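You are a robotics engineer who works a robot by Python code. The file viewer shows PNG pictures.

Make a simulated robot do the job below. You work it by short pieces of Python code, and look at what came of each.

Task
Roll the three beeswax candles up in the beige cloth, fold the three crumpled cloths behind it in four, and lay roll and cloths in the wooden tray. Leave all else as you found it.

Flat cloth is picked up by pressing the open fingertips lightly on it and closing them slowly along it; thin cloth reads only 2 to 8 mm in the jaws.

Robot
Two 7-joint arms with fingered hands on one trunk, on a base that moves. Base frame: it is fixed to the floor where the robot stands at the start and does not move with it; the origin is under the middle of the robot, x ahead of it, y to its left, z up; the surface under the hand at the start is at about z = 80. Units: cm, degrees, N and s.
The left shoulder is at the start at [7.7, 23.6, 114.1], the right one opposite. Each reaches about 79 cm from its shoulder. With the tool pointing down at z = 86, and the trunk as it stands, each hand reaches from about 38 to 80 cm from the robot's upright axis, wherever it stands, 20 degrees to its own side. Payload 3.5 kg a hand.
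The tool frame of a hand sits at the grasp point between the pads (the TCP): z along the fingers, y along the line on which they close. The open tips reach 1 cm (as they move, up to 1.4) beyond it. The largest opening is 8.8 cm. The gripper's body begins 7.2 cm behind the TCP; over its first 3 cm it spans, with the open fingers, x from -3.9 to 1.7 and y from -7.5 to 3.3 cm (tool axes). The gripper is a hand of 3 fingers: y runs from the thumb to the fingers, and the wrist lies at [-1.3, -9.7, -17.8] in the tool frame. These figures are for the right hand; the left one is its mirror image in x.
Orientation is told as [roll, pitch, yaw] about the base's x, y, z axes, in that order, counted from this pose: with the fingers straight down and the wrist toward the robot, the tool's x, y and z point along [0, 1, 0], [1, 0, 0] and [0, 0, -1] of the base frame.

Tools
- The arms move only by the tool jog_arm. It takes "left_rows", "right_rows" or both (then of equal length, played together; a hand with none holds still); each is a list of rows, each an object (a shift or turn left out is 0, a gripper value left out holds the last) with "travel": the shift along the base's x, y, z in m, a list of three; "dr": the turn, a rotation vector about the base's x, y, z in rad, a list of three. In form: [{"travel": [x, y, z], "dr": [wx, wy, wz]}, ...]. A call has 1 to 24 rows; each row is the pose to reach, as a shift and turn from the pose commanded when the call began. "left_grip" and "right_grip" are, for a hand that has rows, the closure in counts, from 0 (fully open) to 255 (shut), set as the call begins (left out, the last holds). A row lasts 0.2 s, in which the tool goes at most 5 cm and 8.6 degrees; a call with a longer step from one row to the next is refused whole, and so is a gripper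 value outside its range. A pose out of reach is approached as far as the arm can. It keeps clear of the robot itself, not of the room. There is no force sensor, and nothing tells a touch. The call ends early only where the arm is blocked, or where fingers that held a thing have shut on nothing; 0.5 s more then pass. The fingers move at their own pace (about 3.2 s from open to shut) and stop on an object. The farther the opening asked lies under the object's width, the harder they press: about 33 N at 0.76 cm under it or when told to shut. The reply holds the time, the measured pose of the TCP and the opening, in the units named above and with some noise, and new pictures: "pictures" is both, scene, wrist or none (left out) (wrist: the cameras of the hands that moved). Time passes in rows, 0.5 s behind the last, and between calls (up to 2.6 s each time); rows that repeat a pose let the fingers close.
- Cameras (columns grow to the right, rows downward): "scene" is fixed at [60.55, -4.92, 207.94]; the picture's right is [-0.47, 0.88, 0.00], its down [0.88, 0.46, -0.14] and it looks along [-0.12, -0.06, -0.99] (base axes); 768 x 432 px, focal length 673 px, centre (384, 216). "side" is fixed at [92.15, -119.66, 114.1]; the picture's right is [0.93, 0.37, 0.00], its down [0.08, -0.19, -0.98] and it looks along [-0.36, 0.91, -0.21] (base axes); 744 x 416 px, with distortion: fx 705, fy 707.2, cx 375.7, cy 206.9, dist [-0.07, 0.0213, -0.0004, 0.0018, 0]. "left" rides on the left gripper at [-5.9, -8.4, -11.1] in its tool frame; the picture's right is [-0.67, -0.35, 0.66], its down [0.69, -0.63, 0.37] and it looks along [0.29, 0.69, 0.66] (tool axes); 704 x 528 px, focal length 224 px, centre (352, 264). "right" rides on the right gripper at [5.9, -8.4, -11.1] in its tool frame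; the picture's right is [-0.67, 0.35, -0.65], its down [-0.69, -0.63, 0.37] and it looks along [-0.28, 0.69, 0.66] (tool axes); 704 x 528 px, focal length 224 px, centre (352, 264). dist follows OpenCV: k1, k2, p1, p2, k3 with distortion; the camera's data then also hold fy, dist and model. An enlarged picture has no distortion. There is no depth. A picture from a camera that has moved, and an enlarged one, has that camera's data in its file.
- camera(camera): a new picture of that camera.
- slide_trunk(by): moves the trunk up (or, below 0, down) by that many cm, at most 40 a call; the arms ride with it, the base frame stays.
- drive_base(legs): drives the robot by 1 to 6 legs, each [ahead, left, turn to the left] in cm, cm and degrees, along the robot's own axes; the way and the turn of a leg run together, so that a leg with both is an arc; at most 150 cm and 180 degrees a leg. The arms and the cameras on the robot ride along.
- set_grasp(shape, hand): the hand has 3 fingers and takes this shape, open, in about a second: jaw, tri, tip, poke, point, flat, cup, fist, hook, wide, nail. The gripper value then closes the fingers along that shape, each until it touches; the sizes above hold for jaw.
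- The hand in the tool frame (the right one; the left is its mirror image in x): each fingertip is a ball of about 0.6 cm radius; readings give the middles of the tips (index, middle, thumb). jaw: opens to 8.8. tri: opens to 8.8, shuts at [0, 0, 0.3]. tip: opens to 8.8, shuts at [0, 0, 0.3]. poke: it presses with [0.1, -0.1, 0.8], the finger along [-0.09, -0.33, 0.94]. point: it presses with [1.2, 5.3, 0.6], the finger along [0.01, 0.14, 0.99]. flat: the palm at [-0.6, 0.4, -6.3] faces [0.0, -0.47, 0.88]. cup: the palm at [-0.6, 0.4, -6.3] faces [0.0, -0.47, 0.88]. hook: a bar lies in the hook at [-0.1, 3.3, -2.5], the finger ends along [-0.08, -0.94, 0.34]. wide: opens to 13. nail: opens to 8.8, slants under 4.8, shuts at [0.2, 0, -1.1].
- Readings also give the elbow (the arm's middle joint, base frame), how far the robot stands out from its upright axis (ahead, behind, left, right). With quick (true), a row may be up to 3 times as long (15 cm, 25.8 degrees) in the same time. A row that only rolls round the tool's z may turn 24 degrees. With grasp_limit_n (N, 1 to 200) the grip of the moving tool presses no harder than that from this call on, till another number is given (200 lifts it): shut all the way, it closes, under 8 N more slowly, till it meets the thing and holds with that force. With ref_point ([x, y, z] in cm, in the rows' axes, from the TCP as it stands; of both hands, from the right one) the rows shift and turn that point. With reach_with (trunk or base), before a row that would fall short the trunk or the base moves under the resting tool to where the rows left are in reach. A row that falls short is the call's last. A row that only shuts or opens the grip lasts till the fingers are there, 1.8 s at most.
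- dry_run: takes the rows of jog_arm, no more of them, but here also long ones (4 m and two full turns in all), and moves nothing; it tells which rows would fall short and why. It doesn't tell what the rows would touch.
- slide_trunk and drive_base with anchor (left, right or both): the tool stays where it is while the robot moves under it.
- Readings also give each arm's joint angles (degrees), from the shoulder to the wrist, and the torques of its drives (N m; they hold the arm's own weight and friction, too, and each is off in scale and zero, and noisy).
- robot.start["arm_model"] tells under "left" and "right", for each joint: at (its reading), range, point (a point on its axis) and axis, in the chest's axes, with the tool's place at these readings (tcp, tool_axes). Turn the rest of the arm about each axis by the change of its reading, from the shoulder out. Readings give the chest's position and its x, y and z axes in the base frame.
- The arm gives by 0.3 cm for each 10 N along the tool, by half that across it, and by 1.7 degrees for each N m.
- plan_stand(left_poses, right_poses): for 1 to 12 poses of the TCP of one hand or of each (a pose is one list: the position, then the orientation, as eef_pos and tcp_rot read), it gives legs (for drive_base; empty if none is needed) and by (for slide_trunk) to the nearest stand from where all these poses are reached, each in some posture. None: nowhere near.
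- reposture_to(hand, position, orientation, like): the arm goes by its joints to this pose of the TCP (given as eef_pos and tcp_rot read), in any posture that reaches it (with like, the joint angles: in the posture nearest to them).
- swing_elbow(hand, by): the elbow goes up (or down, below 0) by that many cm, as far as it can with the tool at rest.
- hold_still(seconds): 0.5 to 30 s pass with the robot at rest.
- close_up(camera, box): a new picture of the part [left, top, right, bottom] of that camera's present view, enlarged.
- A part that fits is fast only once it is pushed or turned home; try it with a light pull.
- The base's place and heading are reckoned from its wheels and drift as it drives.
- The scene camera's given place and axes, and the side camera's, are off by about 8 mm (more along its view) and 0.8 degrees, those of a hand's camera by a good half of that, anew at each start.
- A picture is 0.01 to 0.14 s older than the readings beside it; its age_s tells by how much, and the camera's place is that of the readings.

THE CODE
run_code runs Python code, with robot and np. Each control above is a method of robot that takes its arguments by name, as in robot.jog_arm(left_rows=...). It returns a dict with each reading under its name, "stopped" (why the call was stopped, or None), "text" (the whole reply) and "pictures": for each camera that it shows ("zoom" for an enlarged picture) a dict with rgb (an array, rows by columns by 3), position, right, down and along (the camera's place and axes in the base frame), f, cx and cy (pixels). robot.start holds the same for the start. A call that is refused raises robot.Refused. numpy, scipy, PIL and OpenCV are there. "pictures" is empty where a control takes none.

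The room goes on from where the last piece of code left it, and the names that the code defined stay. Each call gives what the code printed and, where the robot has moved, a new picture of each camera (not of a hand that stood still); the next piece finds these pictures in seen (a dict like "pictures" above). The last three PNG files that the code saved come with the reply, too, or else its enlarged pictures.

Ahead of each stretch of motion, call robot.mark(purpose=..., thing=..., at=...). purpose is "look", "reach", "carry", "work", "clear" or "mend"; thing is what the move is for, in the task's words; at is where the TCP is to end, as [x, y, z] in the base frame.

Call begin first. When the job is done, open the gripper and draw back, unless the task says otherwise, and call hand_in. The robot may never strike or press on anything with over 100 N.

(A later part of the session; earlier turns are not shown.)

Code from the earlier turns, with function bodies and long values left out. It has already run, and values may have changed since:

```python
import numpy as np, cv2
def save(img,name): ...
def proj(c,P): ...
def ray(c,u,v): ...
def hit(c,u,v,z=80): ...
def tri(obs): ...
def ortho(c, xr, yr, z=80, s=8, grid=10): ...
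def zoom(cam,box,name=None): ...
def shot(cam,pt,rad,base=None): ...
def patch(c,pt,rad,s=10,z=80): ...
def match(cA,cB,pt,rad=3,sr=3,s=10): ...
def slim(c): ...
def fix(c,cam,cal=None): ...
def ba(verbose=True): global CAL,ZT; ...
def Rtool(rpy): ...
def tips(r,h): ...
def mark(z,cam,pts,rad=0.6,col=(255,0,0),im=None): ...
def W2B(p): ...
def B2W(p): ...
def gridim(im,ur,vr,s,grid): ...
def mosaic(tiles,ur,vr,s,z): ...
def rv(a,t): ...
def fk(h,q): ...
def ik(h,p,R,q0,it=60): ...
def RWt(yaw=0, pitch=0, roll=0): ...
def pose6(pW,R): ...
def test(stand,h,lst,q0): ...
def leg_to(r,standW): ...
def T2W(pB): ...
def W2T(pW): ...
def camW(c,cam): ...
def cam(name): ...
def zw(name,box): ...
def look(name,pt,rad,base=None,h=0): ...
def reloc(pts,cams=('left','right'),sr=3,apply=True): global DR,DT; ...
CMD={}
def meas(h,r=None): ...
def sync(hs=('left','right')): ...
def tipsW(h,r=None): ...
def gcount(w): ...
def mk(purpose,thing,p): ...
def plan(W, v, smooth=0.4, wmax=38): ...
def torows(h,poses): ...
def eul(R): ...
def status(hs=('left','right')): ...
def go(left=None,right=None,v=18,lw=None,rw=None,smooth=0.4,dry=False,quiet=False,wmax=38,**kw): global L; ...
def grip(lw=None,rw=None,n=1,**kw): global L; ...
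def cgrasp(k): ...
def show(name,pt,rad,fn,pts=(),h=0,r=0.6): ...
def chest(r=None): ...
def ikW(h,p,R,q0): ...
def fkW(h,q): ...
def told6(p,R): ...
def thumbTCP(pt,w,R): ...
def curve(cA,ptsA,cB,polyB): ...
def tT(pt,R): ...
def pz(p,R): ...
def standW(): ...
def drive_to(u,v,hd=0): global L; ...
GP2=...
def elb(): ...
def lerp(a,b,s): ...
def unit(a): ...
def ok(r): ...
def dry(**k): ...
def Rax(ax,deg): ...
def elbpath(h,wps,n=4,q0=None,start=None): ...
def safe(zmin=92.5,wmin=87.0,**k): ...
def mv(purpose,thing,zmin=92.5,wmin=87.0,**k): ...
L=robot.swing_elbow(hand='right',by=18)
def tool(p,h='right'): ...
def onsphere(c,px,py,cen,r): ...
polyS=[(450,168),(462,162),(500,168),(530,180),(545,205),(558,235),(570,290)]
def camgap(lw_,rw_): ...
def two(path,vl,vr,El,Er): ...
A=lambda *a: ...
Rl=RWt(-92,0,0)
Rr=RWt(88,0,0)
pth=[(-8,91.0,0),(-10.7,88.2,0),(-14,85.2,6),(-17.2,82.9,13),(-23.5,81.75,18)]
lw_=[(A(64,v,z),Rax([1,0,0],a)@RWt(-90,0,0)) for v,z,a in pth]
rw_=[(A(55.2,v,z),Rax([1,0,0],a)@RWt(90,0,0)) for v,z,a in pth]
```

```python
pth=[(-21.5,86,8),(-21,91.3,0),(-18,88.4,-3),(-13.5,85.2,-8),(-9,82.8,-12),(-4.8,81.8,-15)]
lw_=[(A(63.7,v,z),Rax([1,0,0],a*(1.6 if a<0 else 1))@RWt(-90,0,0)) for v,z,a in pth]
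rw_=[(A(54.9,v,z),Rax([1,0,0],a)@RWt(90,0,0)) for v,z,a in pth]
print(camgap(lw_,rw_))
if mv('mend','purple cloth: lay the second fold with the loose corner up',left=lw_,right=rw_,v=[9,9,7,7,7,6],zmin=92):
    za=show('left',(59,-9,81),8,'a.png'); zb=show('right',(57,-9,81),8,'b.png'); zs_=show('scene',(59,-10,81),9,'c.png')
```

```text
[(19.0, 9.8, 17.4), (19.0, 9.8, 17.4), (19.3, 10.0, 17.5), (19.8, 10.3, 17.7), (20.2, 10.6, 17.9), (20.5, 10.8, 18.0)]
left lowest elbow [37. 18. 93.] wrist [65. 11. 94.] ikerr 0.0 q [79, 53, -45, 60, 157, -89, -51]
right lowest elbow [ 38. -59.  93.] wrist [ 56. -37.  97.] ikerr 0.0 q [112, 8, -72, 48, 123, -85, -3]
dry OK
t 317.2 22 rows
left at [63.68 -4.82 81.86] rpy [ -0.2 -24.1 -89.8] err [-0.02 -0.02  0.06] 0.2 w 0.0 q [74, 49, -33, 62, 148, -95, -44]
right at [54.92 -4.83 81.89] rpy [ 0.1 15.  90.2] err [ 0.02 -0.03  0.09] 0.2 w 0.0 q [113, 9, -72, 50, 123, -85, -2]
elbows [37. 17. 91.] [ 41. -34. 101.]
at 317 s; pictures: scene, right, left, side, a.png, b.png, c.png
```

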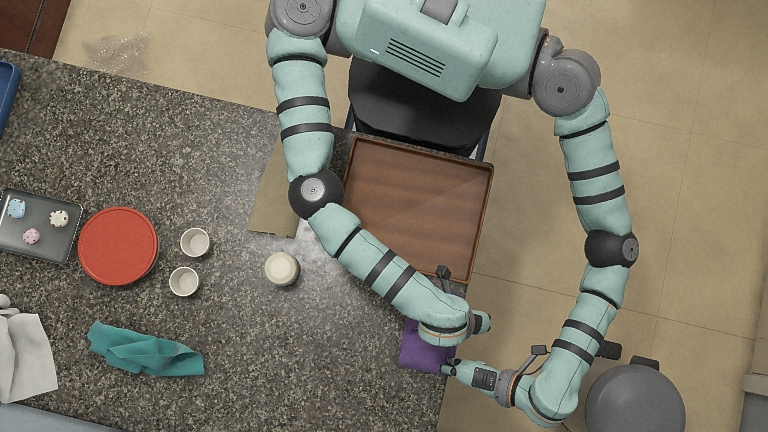

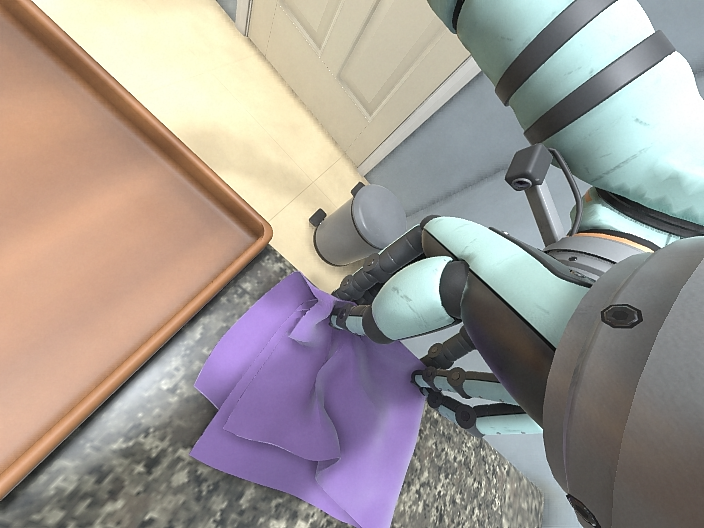

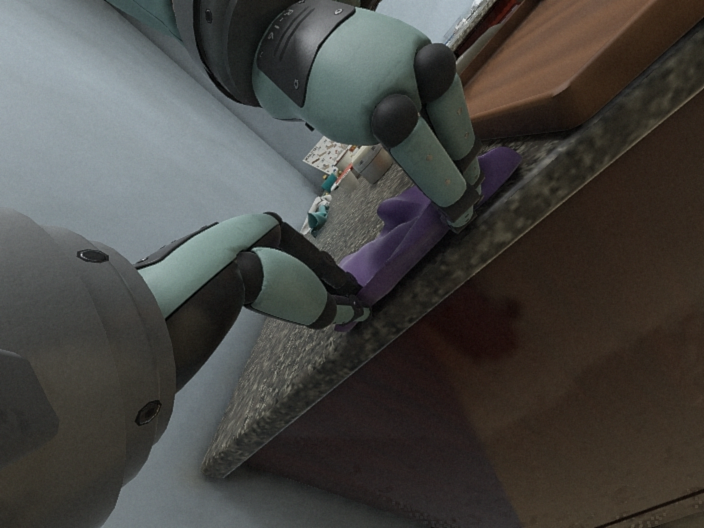

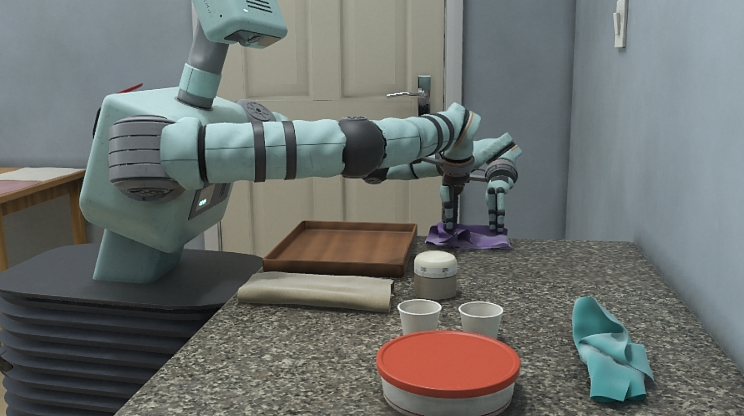

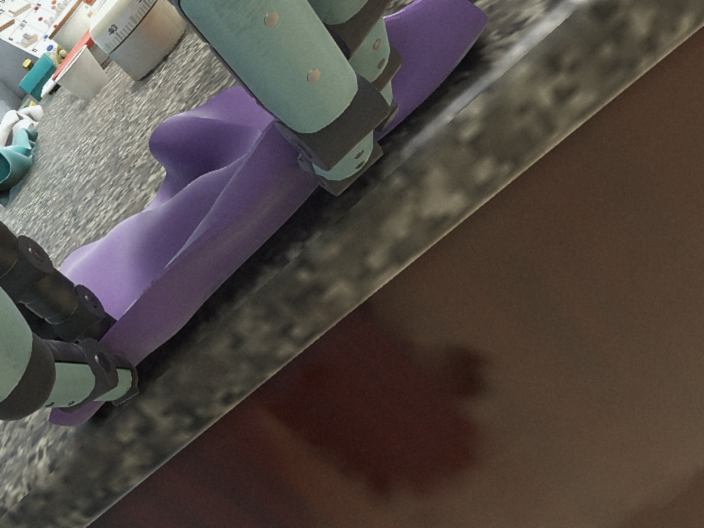

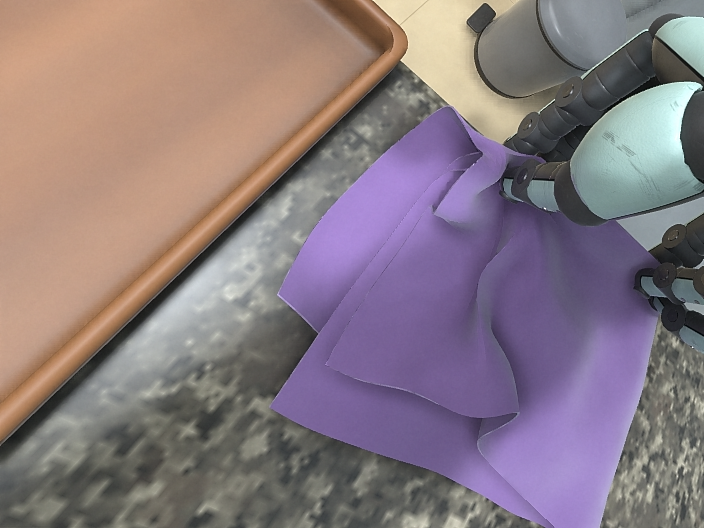

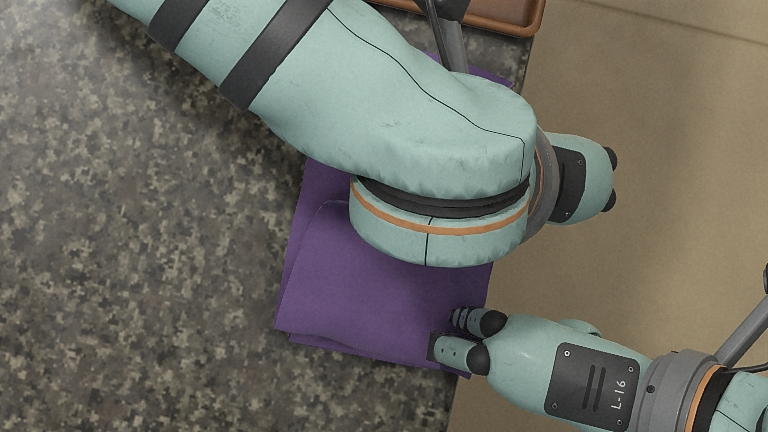

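```python
pl,Rl=CMD['left']; pr,Rr=CMD['right']
lw_=[(pl+A(0,0.1,0.1),Rl),(pl+A(0,3.6,0.1),Rl),(pl+A(-1,5.5,6),Rl),(A(58,3,94),RWt(-60,-10,-10))]
rw_=[(pr+A(0,0.1,0.1),Rr),(pr+A(0,3.6,0.3),RWt(90,5,0)),(pr+A(0,2.5,6),RWt(90,0,0)),(A(60,-25,94),RWt(60,-5,0))]
print(camgap(lw_,rw_))
if mv('clear','purple cloth',left=lw_,right=rw_,v=[('t',0.8),5,10,18],lw=2.6,rw=2.6,zmin=88):
    zs_=show('scene',(58,-9,81),8,'c.png'); zd=show('side',(58,-9,81),6,'b.png')
```

```text
[(20.5, 10.8, 18.0), (22.1, 11.9, 18.8), (25.2, 15.3, 20.3), (40.2, 37.1, 35.5)]
left lowest elbow [37. 17. 91.] wrist [65. 11. 94.] ikerr 0.0 q [78, 77, -36, 88, 145, -85, -4]
right lowest elbow [ 41. -34. 100.] wrist [ 56.  -9. 101.] ikerr 0.0 q [107, 57, -65, 92, 116, -68, 20]
dry OK
t 322.3 20 rows
left at [57.98  2.98 94.02] rpy [-10.1 -10.4 -60. ] err [-0.02 -0.02  0.02] 0.4 w 2.6 q [73, 73, -26, 89, 142, -91, 1]
right at [ 59.97 -25.02  94.07] rpy [-0.1 -4.7 60.3] err [-0.03 -0.02  0.07] 0.4 w 2.38 q [108, 57, -66, 93, 117, -68, 20]
elbows [30. 26. 98.] [ 39. -59. 106.]
at 322 s; pictures: scene, right, left, side, c.png, b.png
```

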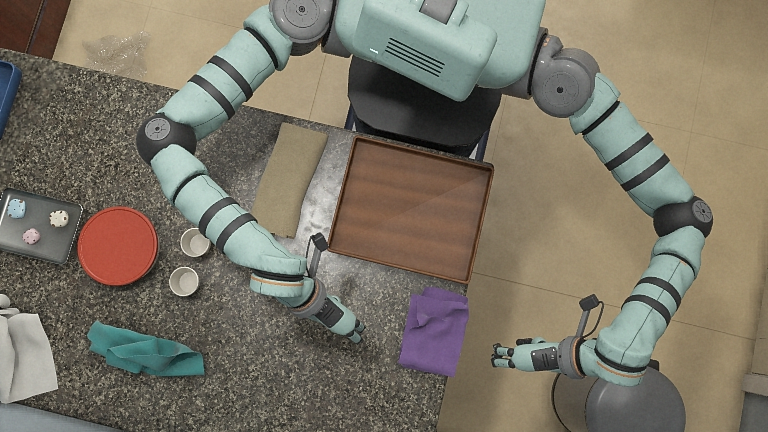

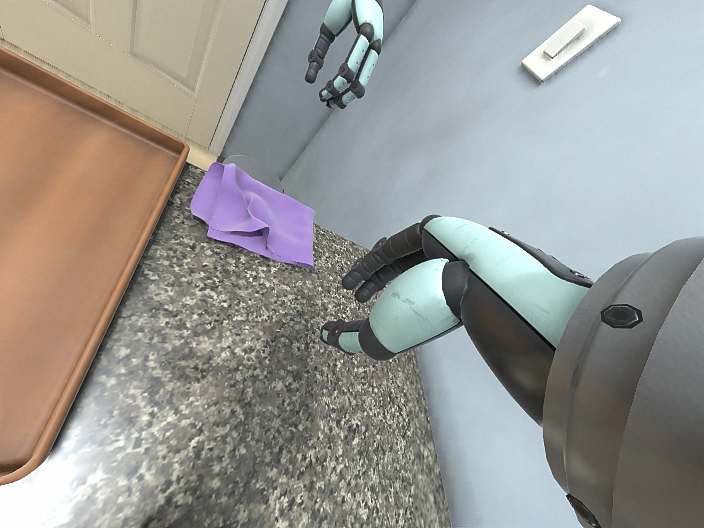

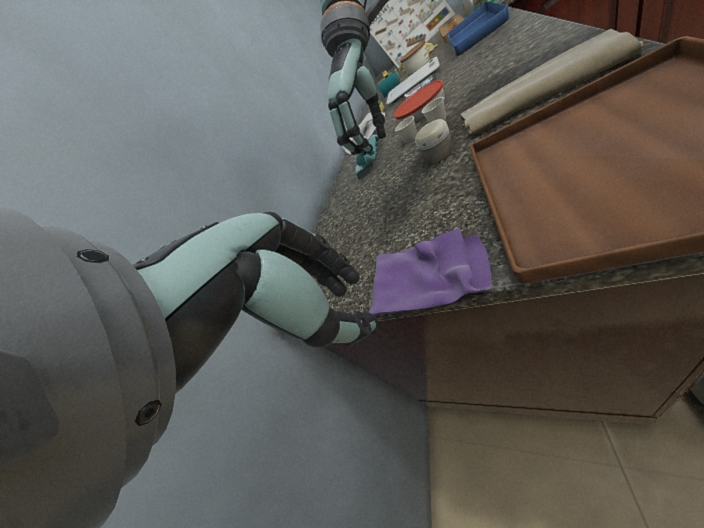

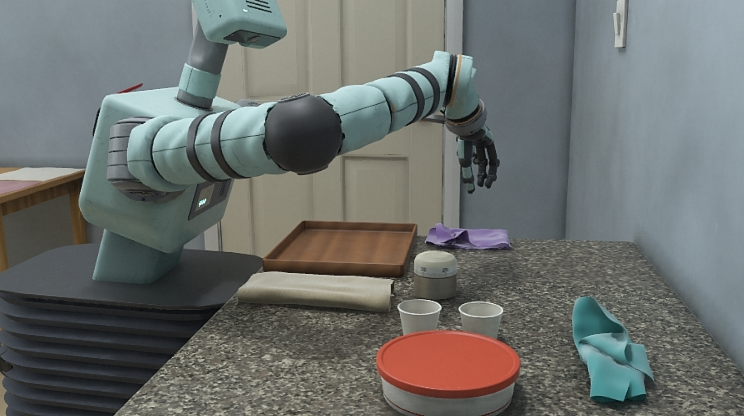

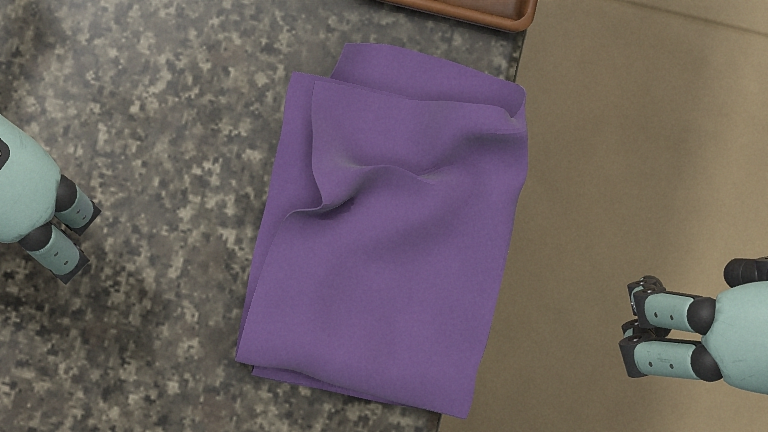

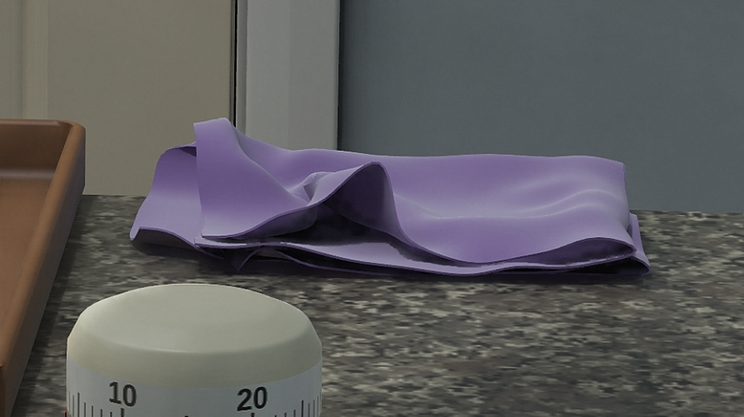

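```python
zs_=show('scene',(76,-60,81),9,'a.png'); zd=show('side',(76,-60,82),7,'b.png'); zl=show('left',(76,-58,82),8,'c.png')
```

```text
at 322 s; pictures: a.png, b.png, c.png
```

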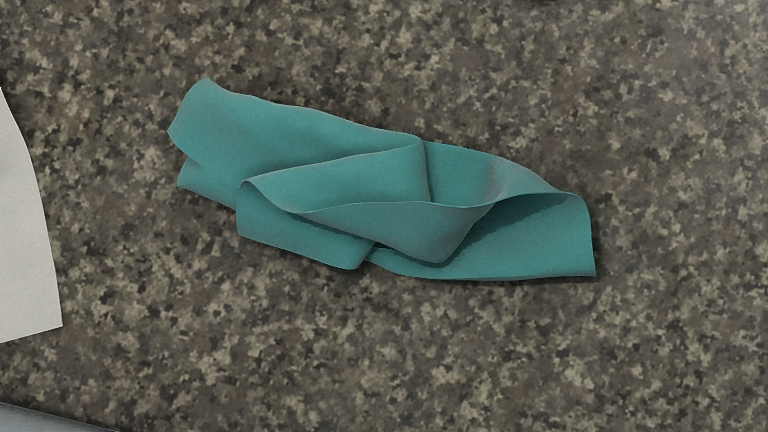

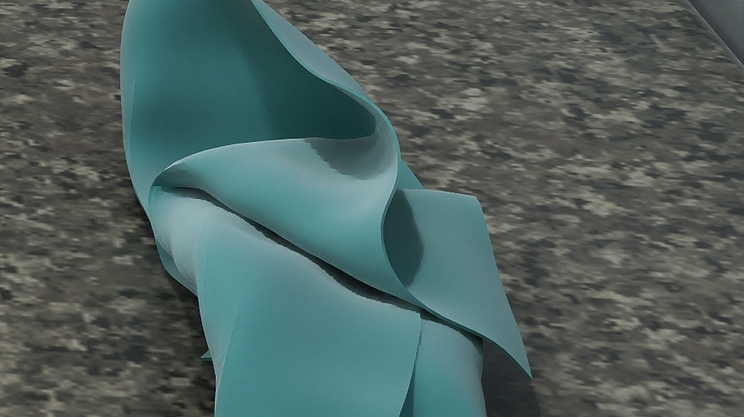

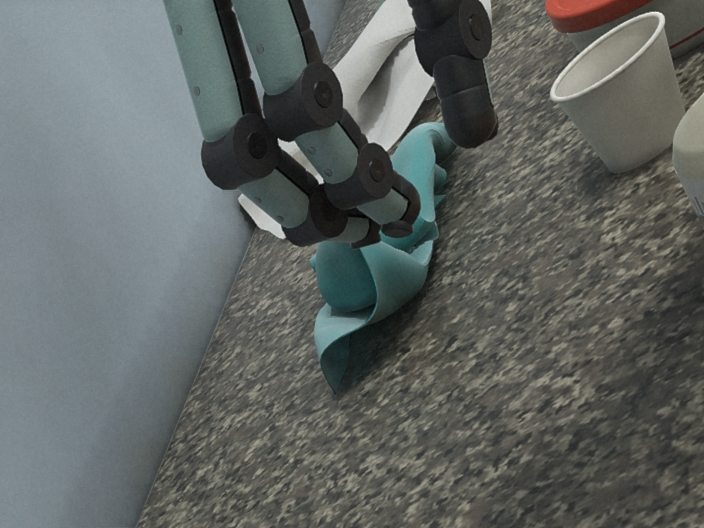

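```python
zd2=show('side',(77,-66,81.5),6,'a.png'); zd3=show('side',(75,-52,82),4,'b.png'); zw=show('scene',(80,-84,81),11,'c.png')
print('C1',hit(zs_,595,276,80.3).round(1)); print('C2',tri([(zs_,237,235),(zd,532,379)]))
```

```text
C1 [ 76.6 -48.9  80.3]
C2 (array([ 78.80040157, -67.08611244,  80.97943477]), [0.02, 0.02])
at 322 s; pictures: a.png, b.png, c.png
```

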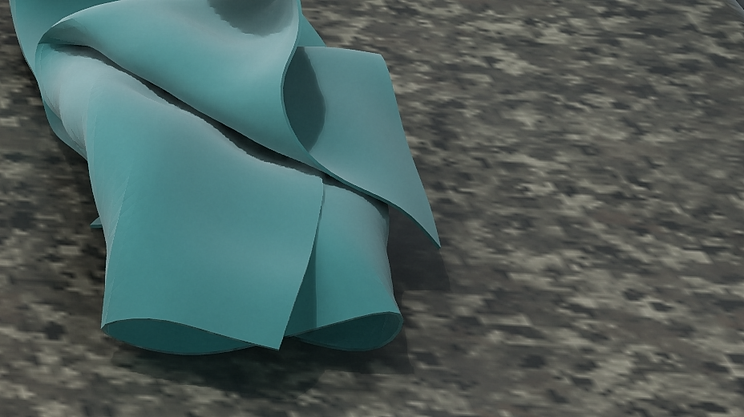

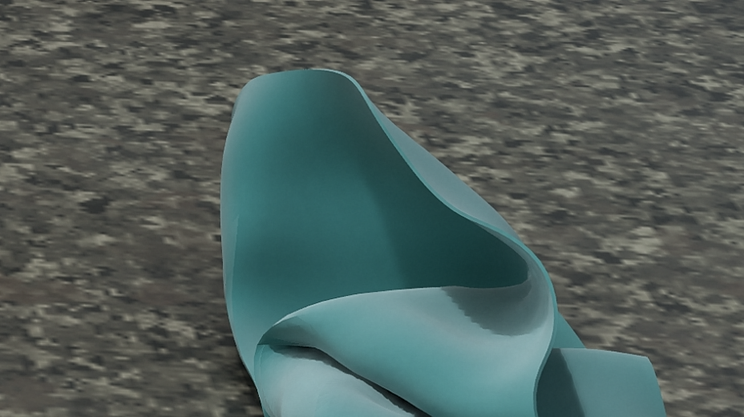

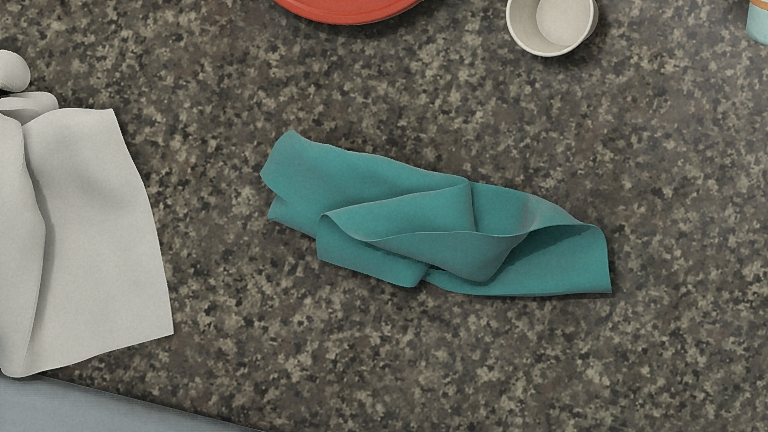

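```python
zs_=show('scene',(76,-60,81),9,'a.png')
polyS=[(595,276),(593,250),(590,225),(586,203),(580,196),(560,192),(520,196),(495,202),(460,206),(420,202),(380,202),(340,205),(305,212),(285,210),(262,197),(248,183),(241,184),(238,205),(237,235)]
print('left cam'); curve(zl,[(335,393),(326,375),(318,350),(315,335),(319,320),(330,313),(350,314),(370,310),(377,295),(372,275),(365,255)],zs_,polyS[:10])
print('side'); curve(zd,[(532,379),(510,355),(480,335),(445,318),(420,304),(398,278),(385,250),(383,225),(390,200),(398,175),(397,145),(385,118),(360,98),(320,75),(285,45)],zs_,polyS[7:])
zf=show('scene',(18,-88,0),25,'b.png')
```

```text
Traceback (most recent call last):
  File "code135", line 1, in <module>
    zs_=show('scene',(76,-60,81),9,'a.png')
  File "code15", line 6, in show
    z=look(name,pt,rad,h=h);im=z['rgb'].copy()
  File "code13", line 24, in look
    return zw(name,[*(m-hh),*(m+hh)])
TypeError: 'dict' object is not callable
at 322 s; pictures: none, as the robot has not moved
```

```python
import linecache
def zw(name,box): return camW(zoom(name,box),name)
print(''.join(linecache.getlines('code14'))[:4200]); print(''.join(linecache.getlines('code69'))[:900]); print(GP2)
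zs_=show('scene',(76,-60,81),9,'a.png')
polyS=[(595,276),(593,250),(590,225),(586,203),(580,196),(560,192),(520,196),(495,202),(460,206),(420,202),(380,202),(340,205),(305,212),(285,210),(262,197),(248,183),(241,184),(238,205),(237,235)]
print('left cam'); curve(zl,[(335,393),(326,375),(318,350),(315,335),(319,320),(330,313),(350,314),(370,310),(377,295),(372,275),(365,255)],zs_,polyS[:10])
print('side'); curve(zd,[(532,379),(510,355),(480,335),(445,318),(420,304),(398,278),(385,250),(383,225),(390,200),(398,175),(397,145),(385,118),(360,98),(320,75),(285,45)],zs_,polyS[7:])
zf=show('scene',(8,-105,0),30,'b.png')
```

```text
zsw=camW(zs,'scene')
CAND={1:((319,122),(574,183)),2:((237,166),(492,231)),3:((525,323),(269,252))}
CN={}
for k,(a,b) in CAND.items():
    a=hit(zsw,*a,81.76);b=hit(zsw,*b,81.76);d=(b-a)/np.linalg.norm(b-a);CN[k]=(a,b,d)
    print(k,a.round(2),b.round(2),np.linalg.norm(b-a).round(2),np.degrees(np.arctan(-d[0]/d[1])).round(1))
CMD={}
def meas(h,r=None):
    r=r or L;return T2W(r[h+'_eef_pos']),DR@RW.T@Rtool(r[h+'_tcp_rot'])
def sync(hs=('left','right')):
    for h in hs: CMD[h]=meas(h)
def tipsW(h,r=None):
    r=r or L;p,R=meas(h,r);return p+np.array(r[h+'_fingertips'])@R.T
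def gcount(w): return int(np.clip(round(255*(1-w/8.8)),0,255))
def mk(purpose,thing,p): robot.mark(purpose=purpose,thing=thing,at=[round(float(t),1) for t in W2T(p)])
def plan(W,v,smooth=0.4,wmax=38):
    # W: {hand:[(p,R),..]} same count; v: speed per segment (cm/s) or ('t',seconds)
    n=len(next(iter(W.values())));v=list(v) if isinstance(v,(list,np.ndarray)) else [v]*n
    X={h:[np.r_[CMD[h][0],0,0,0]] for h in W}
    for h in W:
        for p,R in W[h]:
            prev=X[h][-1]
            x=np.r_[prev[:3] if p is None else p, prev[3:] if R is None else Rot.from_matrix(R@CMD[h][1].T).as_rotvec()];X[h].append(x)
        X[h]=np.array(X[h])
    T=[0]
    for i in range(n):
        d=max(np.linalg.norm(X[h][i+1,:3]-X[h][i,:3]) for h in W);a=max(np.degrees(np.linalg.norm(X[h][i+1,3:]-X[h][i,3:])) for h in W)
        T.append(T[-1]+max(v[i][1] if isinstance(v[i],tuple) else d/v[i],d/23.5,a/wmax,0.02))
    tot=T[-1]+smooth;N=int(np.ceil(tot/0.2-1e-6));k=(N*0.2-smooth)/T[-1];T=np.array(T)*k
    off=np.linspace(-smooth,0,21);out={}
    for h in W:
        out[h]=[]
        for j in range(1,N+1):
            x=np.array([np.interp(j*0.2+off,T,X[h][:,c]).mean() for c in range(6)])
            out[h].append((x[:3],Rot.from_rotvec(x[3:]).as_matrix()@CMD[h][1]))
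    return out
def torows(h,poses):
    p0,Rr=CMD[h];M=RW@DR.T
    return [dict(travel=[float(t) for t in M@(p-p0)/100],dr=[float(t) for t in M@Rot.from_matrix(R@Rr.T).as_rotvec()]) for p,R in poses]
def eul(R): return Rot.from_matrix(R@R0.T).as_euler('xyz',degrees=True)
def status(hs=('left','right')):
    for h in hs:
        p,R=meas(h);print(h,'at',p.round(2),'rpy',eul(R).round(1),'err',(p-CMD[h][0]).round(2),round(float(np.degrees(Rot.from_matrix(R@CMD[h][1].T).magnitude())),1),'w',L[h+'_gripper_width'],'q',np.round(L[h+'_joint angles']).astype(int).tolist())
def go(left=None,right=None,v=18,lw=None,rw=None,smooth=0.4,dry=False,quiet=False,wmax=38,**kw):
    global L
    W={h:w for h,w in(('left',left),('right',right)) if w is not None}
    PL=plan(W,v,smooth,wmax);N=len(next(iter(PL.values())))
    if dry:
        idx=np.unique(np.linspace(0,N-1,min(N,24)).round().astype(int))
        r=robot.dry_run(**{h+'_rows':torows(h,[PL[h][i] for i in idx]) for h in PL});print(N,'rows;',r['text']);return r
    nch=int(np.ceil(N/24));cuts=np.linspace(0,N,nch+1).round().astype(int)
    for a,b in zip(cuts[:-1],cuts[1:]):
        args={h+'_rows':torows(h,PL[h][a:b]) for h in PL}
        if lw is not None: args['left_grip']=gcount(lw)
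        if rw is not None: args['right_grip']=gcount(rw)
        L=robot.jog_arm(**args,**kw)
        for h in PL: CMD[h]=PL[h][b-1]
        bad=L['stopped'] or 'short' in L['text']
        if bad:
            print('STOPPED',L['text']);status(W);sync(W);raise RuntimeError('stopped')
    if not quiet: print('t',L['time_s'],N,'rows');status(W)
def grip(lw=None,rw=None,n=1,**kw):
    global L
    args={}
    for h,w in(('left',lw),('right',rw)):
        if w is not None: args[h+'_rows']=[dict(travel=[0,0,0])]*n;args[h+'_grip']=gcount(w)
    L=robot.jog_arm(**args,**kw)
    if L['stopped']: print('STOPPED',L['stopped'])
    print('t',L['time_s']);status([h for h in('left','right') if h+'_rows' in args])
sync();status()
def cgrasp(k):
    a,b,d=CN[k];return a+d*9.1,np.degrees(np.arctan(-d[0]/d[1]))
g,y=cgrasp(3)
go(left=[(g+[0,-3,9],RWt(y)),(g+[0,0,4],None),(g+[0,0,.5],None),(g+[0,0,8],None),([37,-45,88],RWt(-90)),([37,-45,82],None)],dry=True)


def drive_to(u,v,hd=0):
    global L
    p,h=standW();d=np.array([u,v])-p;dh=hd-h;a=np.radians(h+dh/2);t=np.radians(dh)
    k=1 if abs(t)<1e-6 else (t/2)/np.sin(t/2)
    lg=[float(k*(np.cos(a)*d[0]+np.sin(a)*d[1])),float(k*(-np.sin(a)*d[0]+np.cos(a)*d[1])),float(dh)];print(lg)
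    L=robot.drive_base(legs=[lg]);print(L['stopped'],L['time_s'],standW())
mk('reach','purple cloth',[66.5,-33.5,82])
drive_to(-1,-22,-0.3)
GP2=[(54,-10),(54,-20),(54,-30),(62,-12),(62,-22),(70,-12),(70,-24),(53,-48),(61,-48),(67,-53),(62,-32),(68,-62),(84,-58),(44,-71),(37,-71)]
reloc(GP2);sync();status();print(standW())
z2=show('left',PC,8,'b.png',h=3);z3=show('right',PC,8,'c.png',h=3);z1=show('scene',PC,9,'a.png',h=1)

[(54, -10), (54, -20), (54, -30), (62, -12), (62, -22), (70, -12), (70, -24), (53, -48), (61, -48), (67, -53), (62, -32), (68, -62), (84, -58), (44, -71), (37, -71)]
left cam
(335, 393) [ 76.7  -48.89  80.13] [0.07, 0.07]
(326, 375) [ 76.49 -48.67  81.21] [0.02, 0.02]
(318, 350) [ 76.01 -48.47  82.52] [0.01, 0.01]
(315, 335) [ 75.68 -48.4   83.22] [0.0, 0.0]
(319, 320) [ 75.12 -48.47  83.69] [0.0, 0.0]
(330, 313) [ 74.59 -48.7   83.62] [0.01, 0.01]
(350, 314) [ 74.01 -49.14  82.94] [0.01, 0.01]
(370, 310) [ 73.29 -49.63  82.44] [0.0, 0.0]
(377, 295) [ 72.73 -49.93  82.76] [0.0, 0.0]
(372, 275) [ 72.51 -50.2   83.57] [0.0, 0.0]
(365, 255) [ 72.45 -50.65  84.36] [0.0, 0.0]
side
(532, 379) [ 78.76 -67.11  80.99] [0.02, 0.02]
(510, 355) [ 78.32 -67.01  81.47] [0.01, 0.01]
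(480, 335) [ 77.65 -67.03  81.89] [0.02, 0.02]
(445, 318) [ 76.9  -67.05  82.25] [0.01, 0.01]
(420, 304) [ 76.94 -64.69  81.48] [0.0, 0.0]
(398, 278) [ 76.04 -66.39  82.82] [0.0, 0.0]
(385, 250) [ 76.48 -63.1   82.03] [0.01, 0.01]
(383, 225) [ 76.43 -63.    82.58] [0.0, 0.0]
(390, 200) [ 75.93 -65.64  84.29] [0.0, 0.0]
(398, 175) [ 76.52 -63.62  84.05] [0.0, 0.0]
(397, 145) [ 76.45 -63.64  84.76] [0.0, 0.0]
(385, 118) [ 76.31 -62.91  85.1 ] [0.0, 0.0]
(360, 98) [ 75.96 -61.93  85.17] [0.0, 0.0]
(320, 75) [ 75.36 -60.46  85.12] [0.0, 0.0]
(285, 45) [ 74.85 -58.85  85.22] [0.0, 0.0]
at 322 s; pictures: a.png, b.png
```

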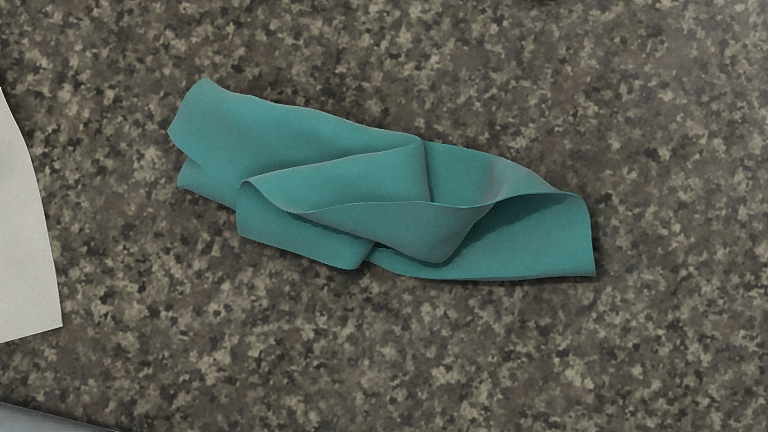

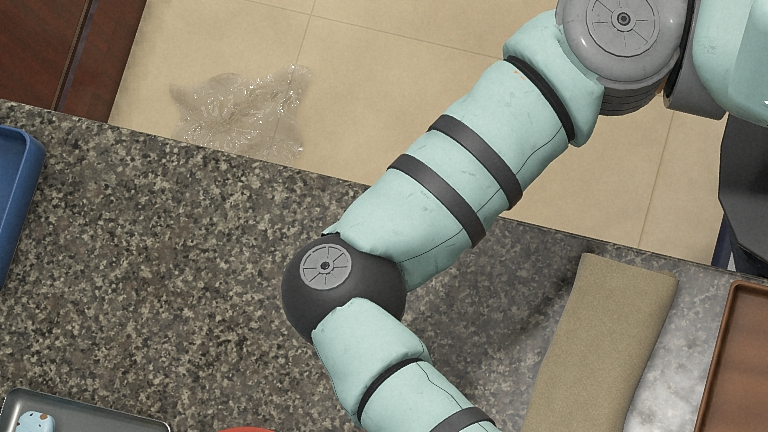

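```python
print([hit(zf,*p,1.0).round(0).tolist() for p in [(170,90),(310,65),(300,155),(175,140)]], 'cabinet',[hit(zf,*p,0.0).round(0).tolist() for p in [(145,0),(107,122)]])
print(robot.start.get('stands out'), L['stands out'], standW())
# reach test: emulate base shift by shifting the target
qL=np.array(L['left_joint angles'],float)
for dv in (-32,-36):
  for e in [(5,0,-70),(-5,0,-70),(-12,0,-70),(0,-15,-70),(-10,-15,-70)]:
    q,err,pts=ikW('left',A(76.3,-50.1-dv,82.0),RWt(*e),qL); print(dv,e,q.round().astype(int).tolist(),round(float(err),2),(pts[3]+[0,dv,0]).round(),(pts[5]+[0,dv,0]).round())
```

```text
[[-3.0, -134.0, 1.0], [-13.0, -114.0, 1.0], [2.0, -111.0, 1.0], [4.0, -131.0, 1.0]] cabinet [[-17.0, -143.0, 0.0], [4.0, -142.0, 0.0]]
[58.0, 23.0, 40.0, 60.0] [65.0, 25.0, 55.0, 44.0] (array([ -0.86323473, -21.73893244]), np.float64(0.2192471290772653))
-32 (5, 0, -70) [76, 33, -40, 56, 107, -29, 39] 0.02 [ 39. -22.  87.] [ 65. -34.  87.]
-32 (-5, 0, -70) [80, 27, -33, 40, 126, -48, 19] 0.03 [ 40. -25.  89.] [ 68. -32.  87.]
-32 (-12, 0, -70) [92, 20, -29, 11, 140, -66, 5] 0.22 [ 42. -31.  94.] [ 70. -31.  87.]
-32 (0, -15, -70) [72, 25, -24, 50, 120, -35, 3] 0.02 [ 38. -25.  85.] [ 66. -33.  84.]
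-32 (-10, -15, -70) [82, 21, -20, 27, 137, -57, -10] 0.03 [ 41. -28.  89.] [ 69. -31.  84.]
-36 (5, 0, -70) [74, 37, -37, 57, 113, -32, 34] 0.01 [ 38. -24.  87.] [ 65. -34.  87.]
-36 (-5, 0, -70) [79, 31, -32, 40, 131, -52, 18] 0.02 [ 40. -27.  89.] [ 68. -32.  87.]
-36 (-12, 0, -70) [91, 24, -29, 11, 143, -70, 5] 0.26 [ 42. -33.  94.] [ 70. -31.  87.]
-36 (0, -15, -70) [70, 29, -23, 50, 125, -39, 1] 0.01 [ 38. -27.  85.] [ 66. -33.  84.]
-36 (-10, -15, -70) [81, 25, -20, 26, 140, -62, -9] 0.02 [ 40. -30.  89.] [ 69. -31.  84.]
at 322 s; pictures: none, as the robot has not moved
```

```python
mk('reach','teal cloth',(76,-48,84))
drive_to(-0.9,-56,0.2)
GP3=[(54,-20),(54,-30),(62,-22),(70,-24),(53,-48),(61,-48),(67,-53),(62,-32),(68,-40),(76,-40),(68,-62),(84,-58),(84,-68),(84,-45),(44,-71),(37,-71),(38,-80),(45,-81),(68,-78)]
reloc(GP3); sync()
L=robot.swing_elbow(hand='left',by=16); print(L['stopped']); sync(); status(); elb(); print(standW())
for e in [(0,0,-55),(-5,0,-60),(0,0,-65)]:
    safe(left=[(A(72,-40,88),RWt(-10,0,-45)),(A(76,-46,83.5),RWt(*e)),(A(76.3,-50.1,82),RWt(*e))],v=10)
zl=show('left',(75.5,-50,82),4,'a.png'); zr=show('right',(75.5,-50,82),5,'b.png')
```

```text
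[-0.16211302418216364, -34.2607039091269, -0.01924712907726528]
None 324.9 (array([ -1.04765207, -55.75308964]), np.float64(-0.6807528709227333))
left (54, -30) 0.73 [ 0.04 -0.21]
left (62, -22) 0.78 [ 0.05 -0.2 ]
left (70, -24) 0.96 [ 0.07 -0.18]
left (61, -48) 0.94 [ 0.09 -0.26]
left (67, -53) 0.94 [ 0.11 -0.24]
left (62, -32) 0.86 [ 0.08 -0.22]
left (68, -62) 0.62 [ 0.12 -0.24]
left (84, -68) 0.65 [ 0.11 -0.19]
left (44, -71) 0.95 [ 0.07 -0.35]
left (37, -71) 0.95 [ 0.04 -0.38]
left (38, -80) 0.97 [ 0.07 -0.38]
left (45, -81) 0.97 [ 0.09 -0.36]
left (68, -78) 0.64 [ 0.13 -0.27]
right (54, -20) 0.94 [-0.    0.17]
right (62, -22) 0.92 [0.01 0.17]
right (70, -24) 0.96 [0.01 0.18]
right (53, -48) 0.95 [0.07 0.17]
right (61, -48) 0.97 [0.08 0.18]
right (62, -32) 0.84 [0.04 0.18]
right (68, -62) 0.93 [0.11 0.2 ]
right (84, -68) 0.95 [0.1  0.25]
turn 0.16755036374674326 res [0.09308822 0.28415708] 0.15687358843097846
None
left at [ 57.81 -31.76  94.06] rpy [-10.2 -10.2 -60.4] err [0. 0. 0.] 0.0 w 2.6 q [110, 87, -84, 90, 161, -68, -24]
right at [ 59.62 -59.69  94.05] rpy [-0.1 -4.7 60. ] err [0. 0. 0.] 0.0 w 2.38 q [108, 56, -66, 93, 117, -68, 20]
elbows [ 28.  -8. 109.] [ 39. -93. 106.]
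(array([ -0.95366506, -56.00810436]), np.float64(-0.5132025071759903))
left lowest elbow [ 41. -24.  99.] wrist [ 67. -35.  91.] ikerr 0.0 q [100, 44, -91, 54, 161, -22, 12]
dry OK
left lowest elbow [ 41. -25.  95.] wrist [ 68. -33.  90.] ikerr 0.0 q [93, 40, -75, 44, 161, -36, 8]
dry OK
left lowest elbow [ 41. -23.  95.] wrist [ 67. -33.  88.] ikerr 0.0 q [90, 42, -74, 51, 161, -26, 7]
dry OK
at 326 s; pictures: scene, right, left, side, a.png, b.png
```

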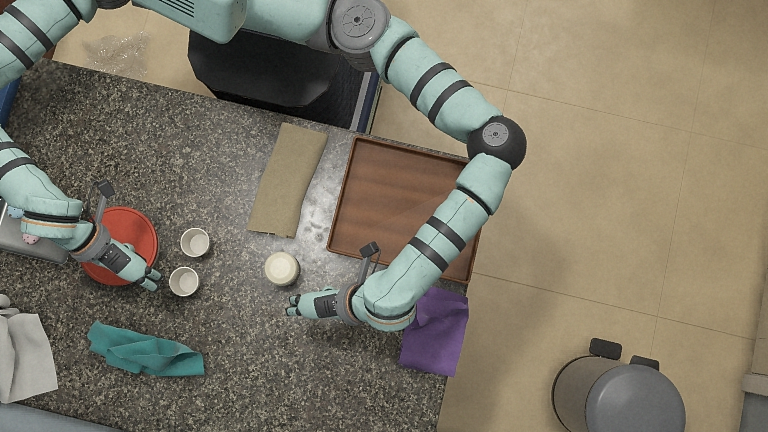

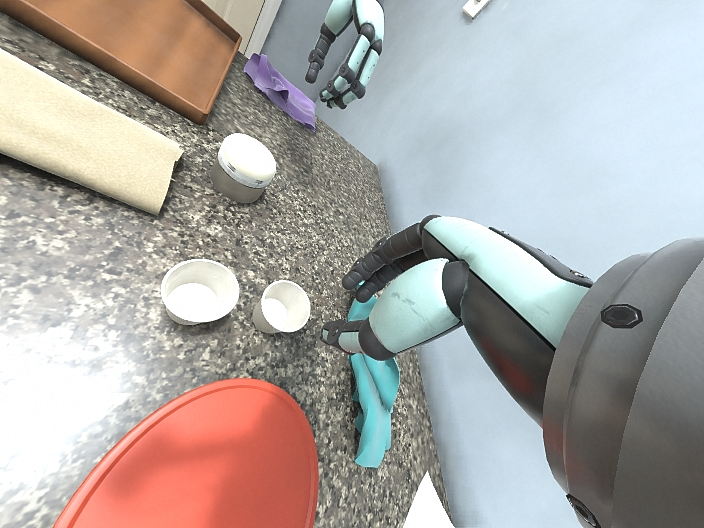

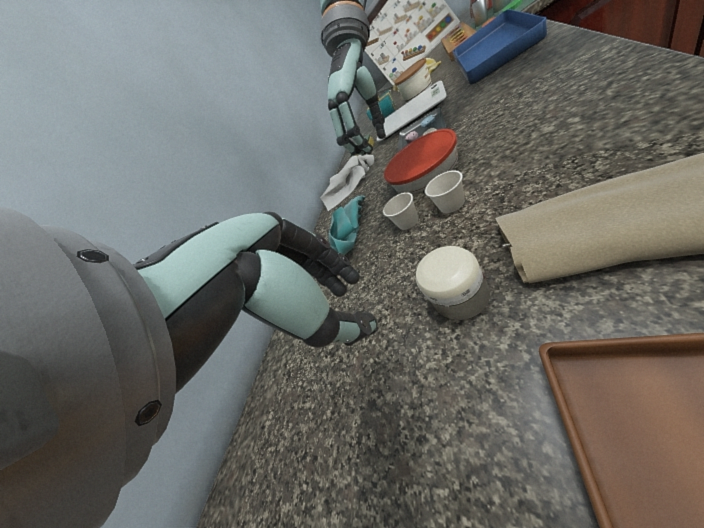

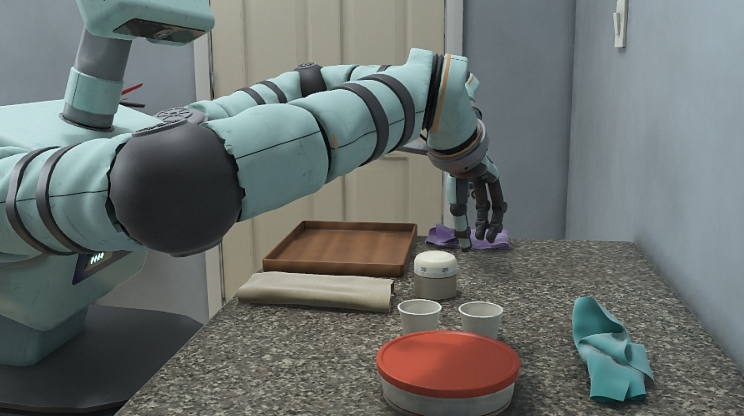

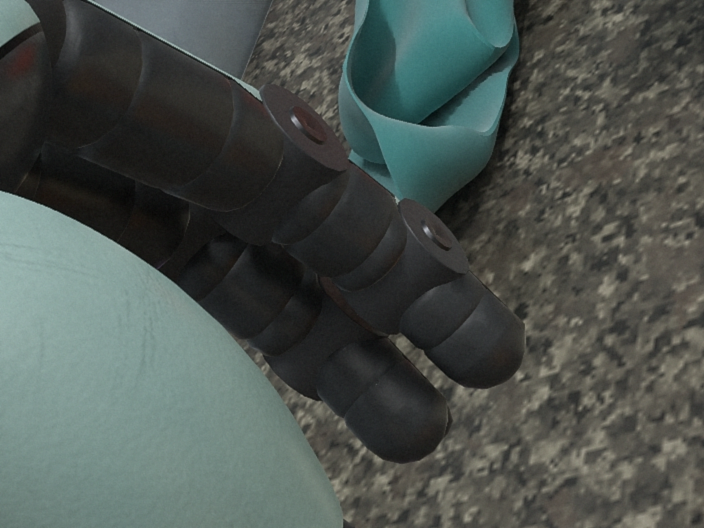

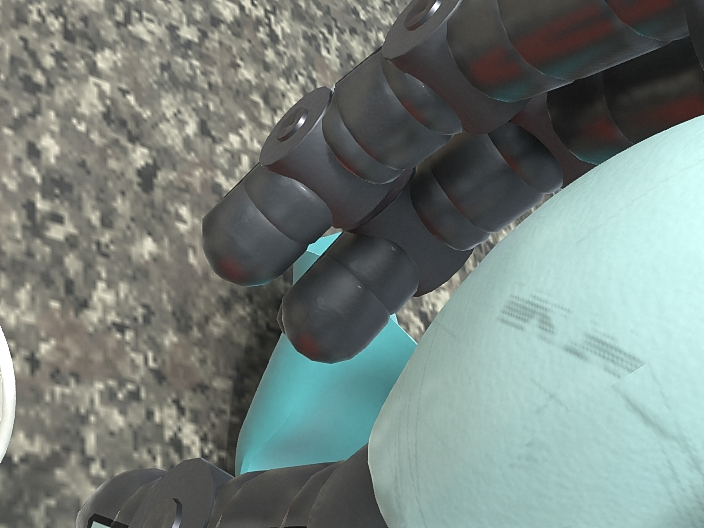

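```python
RL=RWt(-3,0,-58)
if mv('reach','teal cloth, left corner',left=[(A(70,-38,90),RWt(-18,-3,-42)),(A(76,-44.8,84.6),RL)],v=[16,9],lw=2.4):
    zl=show('left',(75.5,-50,82),4,'a.png'); zs_=show('scene',(75.5,-50,82),4,'b.png'); zd=show('side',(75.5,-50,82),4,'c.png')
```

```text
left lowest elbow [ 40. -20.  98.] wrist [ 67. -29.  93.] ikerr 0.0 q [95, 50, -80, 52, 162, -36, 11]
dry OK
t 329.8 15 rows
left at [ 76.1  -44.79  84.59] rpy [-57.8   0.2  -3.3] err [ 0.1   0.01 -0.01] 0.4 w 2.45 q [88, 48, -60, 53, 138, -42, 25]
elbows [ 39. -20.  95.] [ 39. -93. 106.]
at 330 s; pictures: scene, left, side, a.png, b.png, c.png
```

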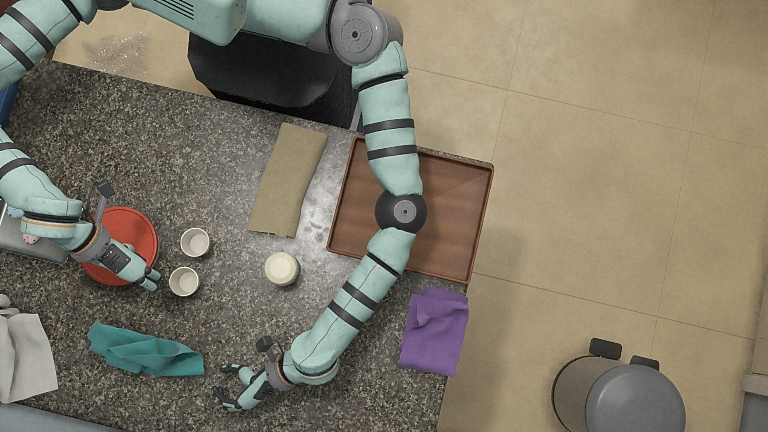

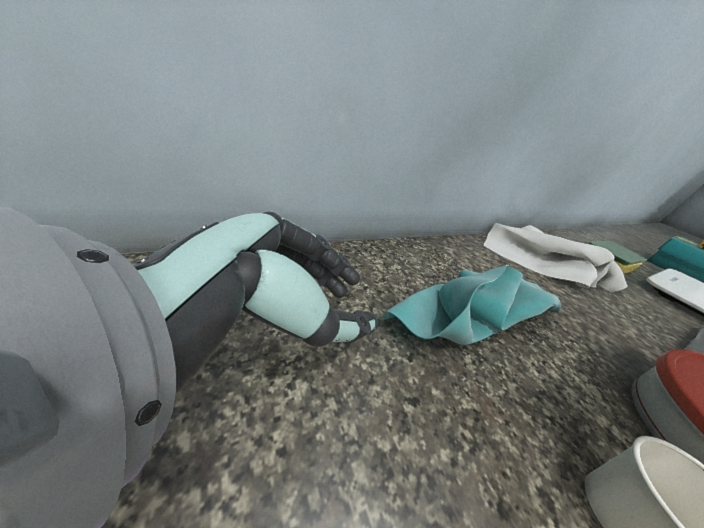

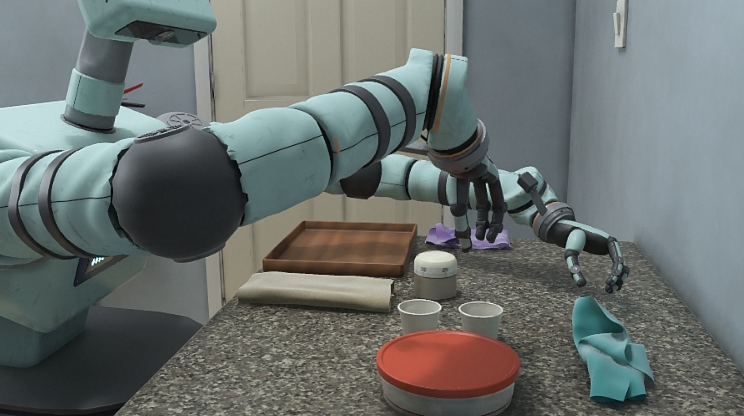

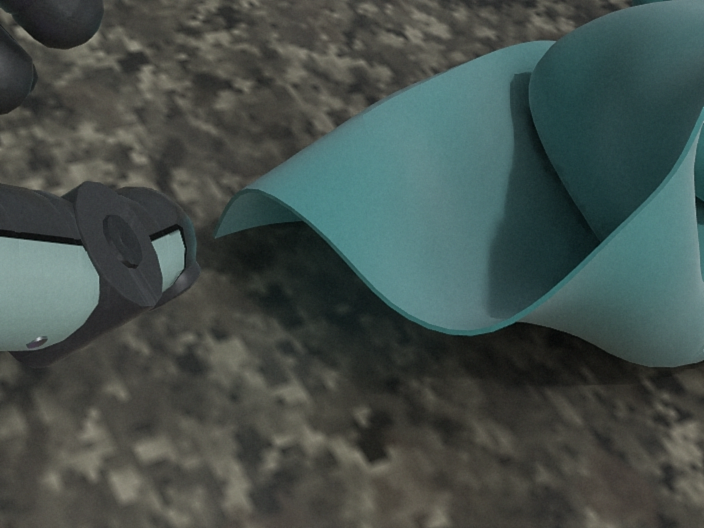

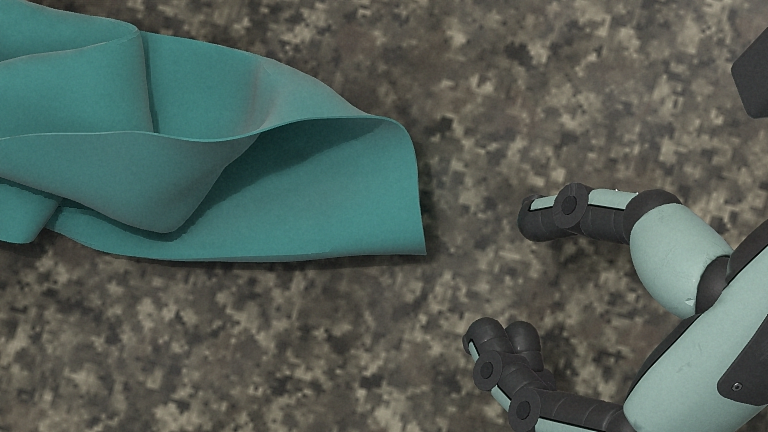

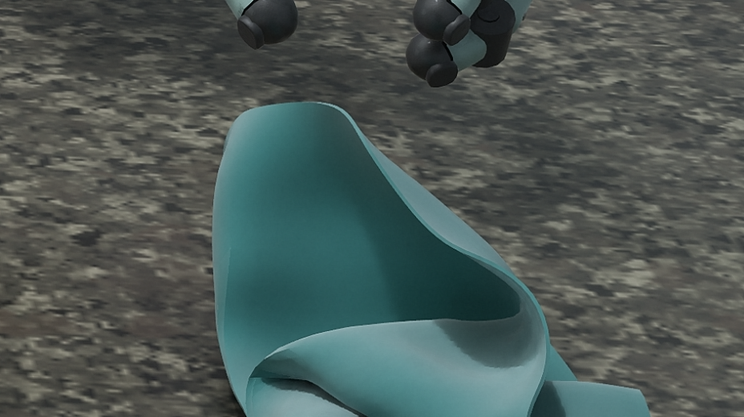

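```python
print(tri([(zl,215,237),(zs_,425,254)]))
polyT=[(425,254),(422,230),(418,195),(415,165),(411,140),(402,124),(385,117),(350,116),(310,118),(280,125),(255,134),(210,138),(160,133)]
print('top edge'); curve(zl,[(225,212),(236,196),(250,189),(275,197),(300,215),(340,258),(390,303),(430,327),(470,333),(520,315),(580,268),(640,208),(690,135)],zs_,polyT)
polyF=[(425,254),(380,256),(320,258),(250,260),(190,261),(140,258),(100,250),(55,232)]
print('far edge'); curve(zl,[(240,229),(270,224),(300,221)],zs_,polyF); curve(zl,[(350,118),(400,90),(460,65),(510,48),(545,41)],zs_,polyF)
```

```text
(array([ 76.57152444, -48.94310258,  80.14423244]), [0.06, 0.06])
top edge
(225, 212) [ 76.35 -48.73  81.11] [0.0, 0.0]
(236, 196) [ 76.21 -48.62  81.72] [0.01, 0.01]
(250, 189) [ 75.98 -48.58  82.17] [0.01, 0.01]
(275, 197) [ 75.57 -48.68  82.45] [0.01, 0.01]
(300, 215) [ 75.14 -48.84  82.5 ] [0.01, 0.01]
(340, 258) [ 74.44 -49.19  82.27] [0.01, 0.01]
(390, 303) [ 73.61 -49.55  82.18] [0.01, 0.01]
(430, 327) [ 73.04 -49.8   82.3 ] [0.0, 0.0]
(470, 333) [ 72.67 -50.07  82.6 ] [0.0, 0.0]
(520, 315) [ 72.59 -50.82  82.82] [0.0, 0.0]
(580, 268) [ 73.02 -52.53  82.7 ] [0.0, 0.0]
(640, 208) [ 75.01 -58.04  79.95] [0.01, 0.01]
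(690, 135) [ 72.49 -51.32  86.53] [0.0, 0.0]
far edge
(240, 229) [ 77.02 -50.08  79.38] [0.0, 0.0]
(270, 224) [ 77.42 -51.29  78.62] [0.0, 0.0]
(300, 221) [ 77.88 -52.69  77.69] [0.01, 0.01]
(350, 118) [ 77.3  -51.78  81.56] [0.0, 0.0]
(400, 90) [ 77.7  -53.26  81.52] [0.0, 0.0]
(460, 65) [ 78.35 -55.54  81.06] [0.0, 0.0]
(510, 48) [ 78.72 -57.4   80.8 ] [0.0, 0.0]
(545, 41) [ 78.77 -58.49  80.75] [0.0, 0.0]
at 330 s; pictures: none, as the robot has not moved
```

```python
print([hit(zl,*p,80.15).round(1).tolist() for p in [(240,229),(270,224),(300,221)]])
RL=RWt(-3,-14,-52); x,y,z=RL.T
Tf=A(76.25,-50.15,81.5)
print('tips',[(Tf+RL@A(*t)).round(2).tolist() for t in [(-0.5,1.7,0.3),(0.9,1.7,0.3),(0,-1.7,0.3)]])
if mv('reach','teal cloth, left corner',left=[(Tf+A(-0.1,3.2,0.25),RL),(Tf+A(0,1.8,0),RL),(Tf,RL)],v=[6,4,3],lw=2.2,zmin=90,wmin=86):
    zl=show('left',(76,-50,81.5),3.5,'a.png'); zs_=show('scene',(75.5,-50,82),4,'b.png'); zd=show('side',(75.5,-50,82),4,'c.png')
```

```text
[[76.6, -49.5, 80.2], [76.5, -50.1, 80.2], [76.4, -50.7, 80.2]]
tips [[77.82, -50.78, 82.11], [78.13, -49.93, 81.04], [74.64, -50.3, 80.91]]
left lowest elbow [ 39. -20.  92.] wrist [ 65. -35.  89.] ikerr 0.0 q [85, 43, -63, 59, 124, -20, 15]
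dry OK
t 332.1 10 rows
left at [ 76.4  -50.12  81.47] rpy [-52.  -13.8  -3.2] err [ 0.15  0.03 -0.03] 0.3 w 2.3 q [85, 44, -62, 59, 123, -21, 16]
elbows [ 39. -22.  93.] [ 39. -93. 106.]
at 332 s; pictures: scene, left, side, a.png, b.png, c.png
```

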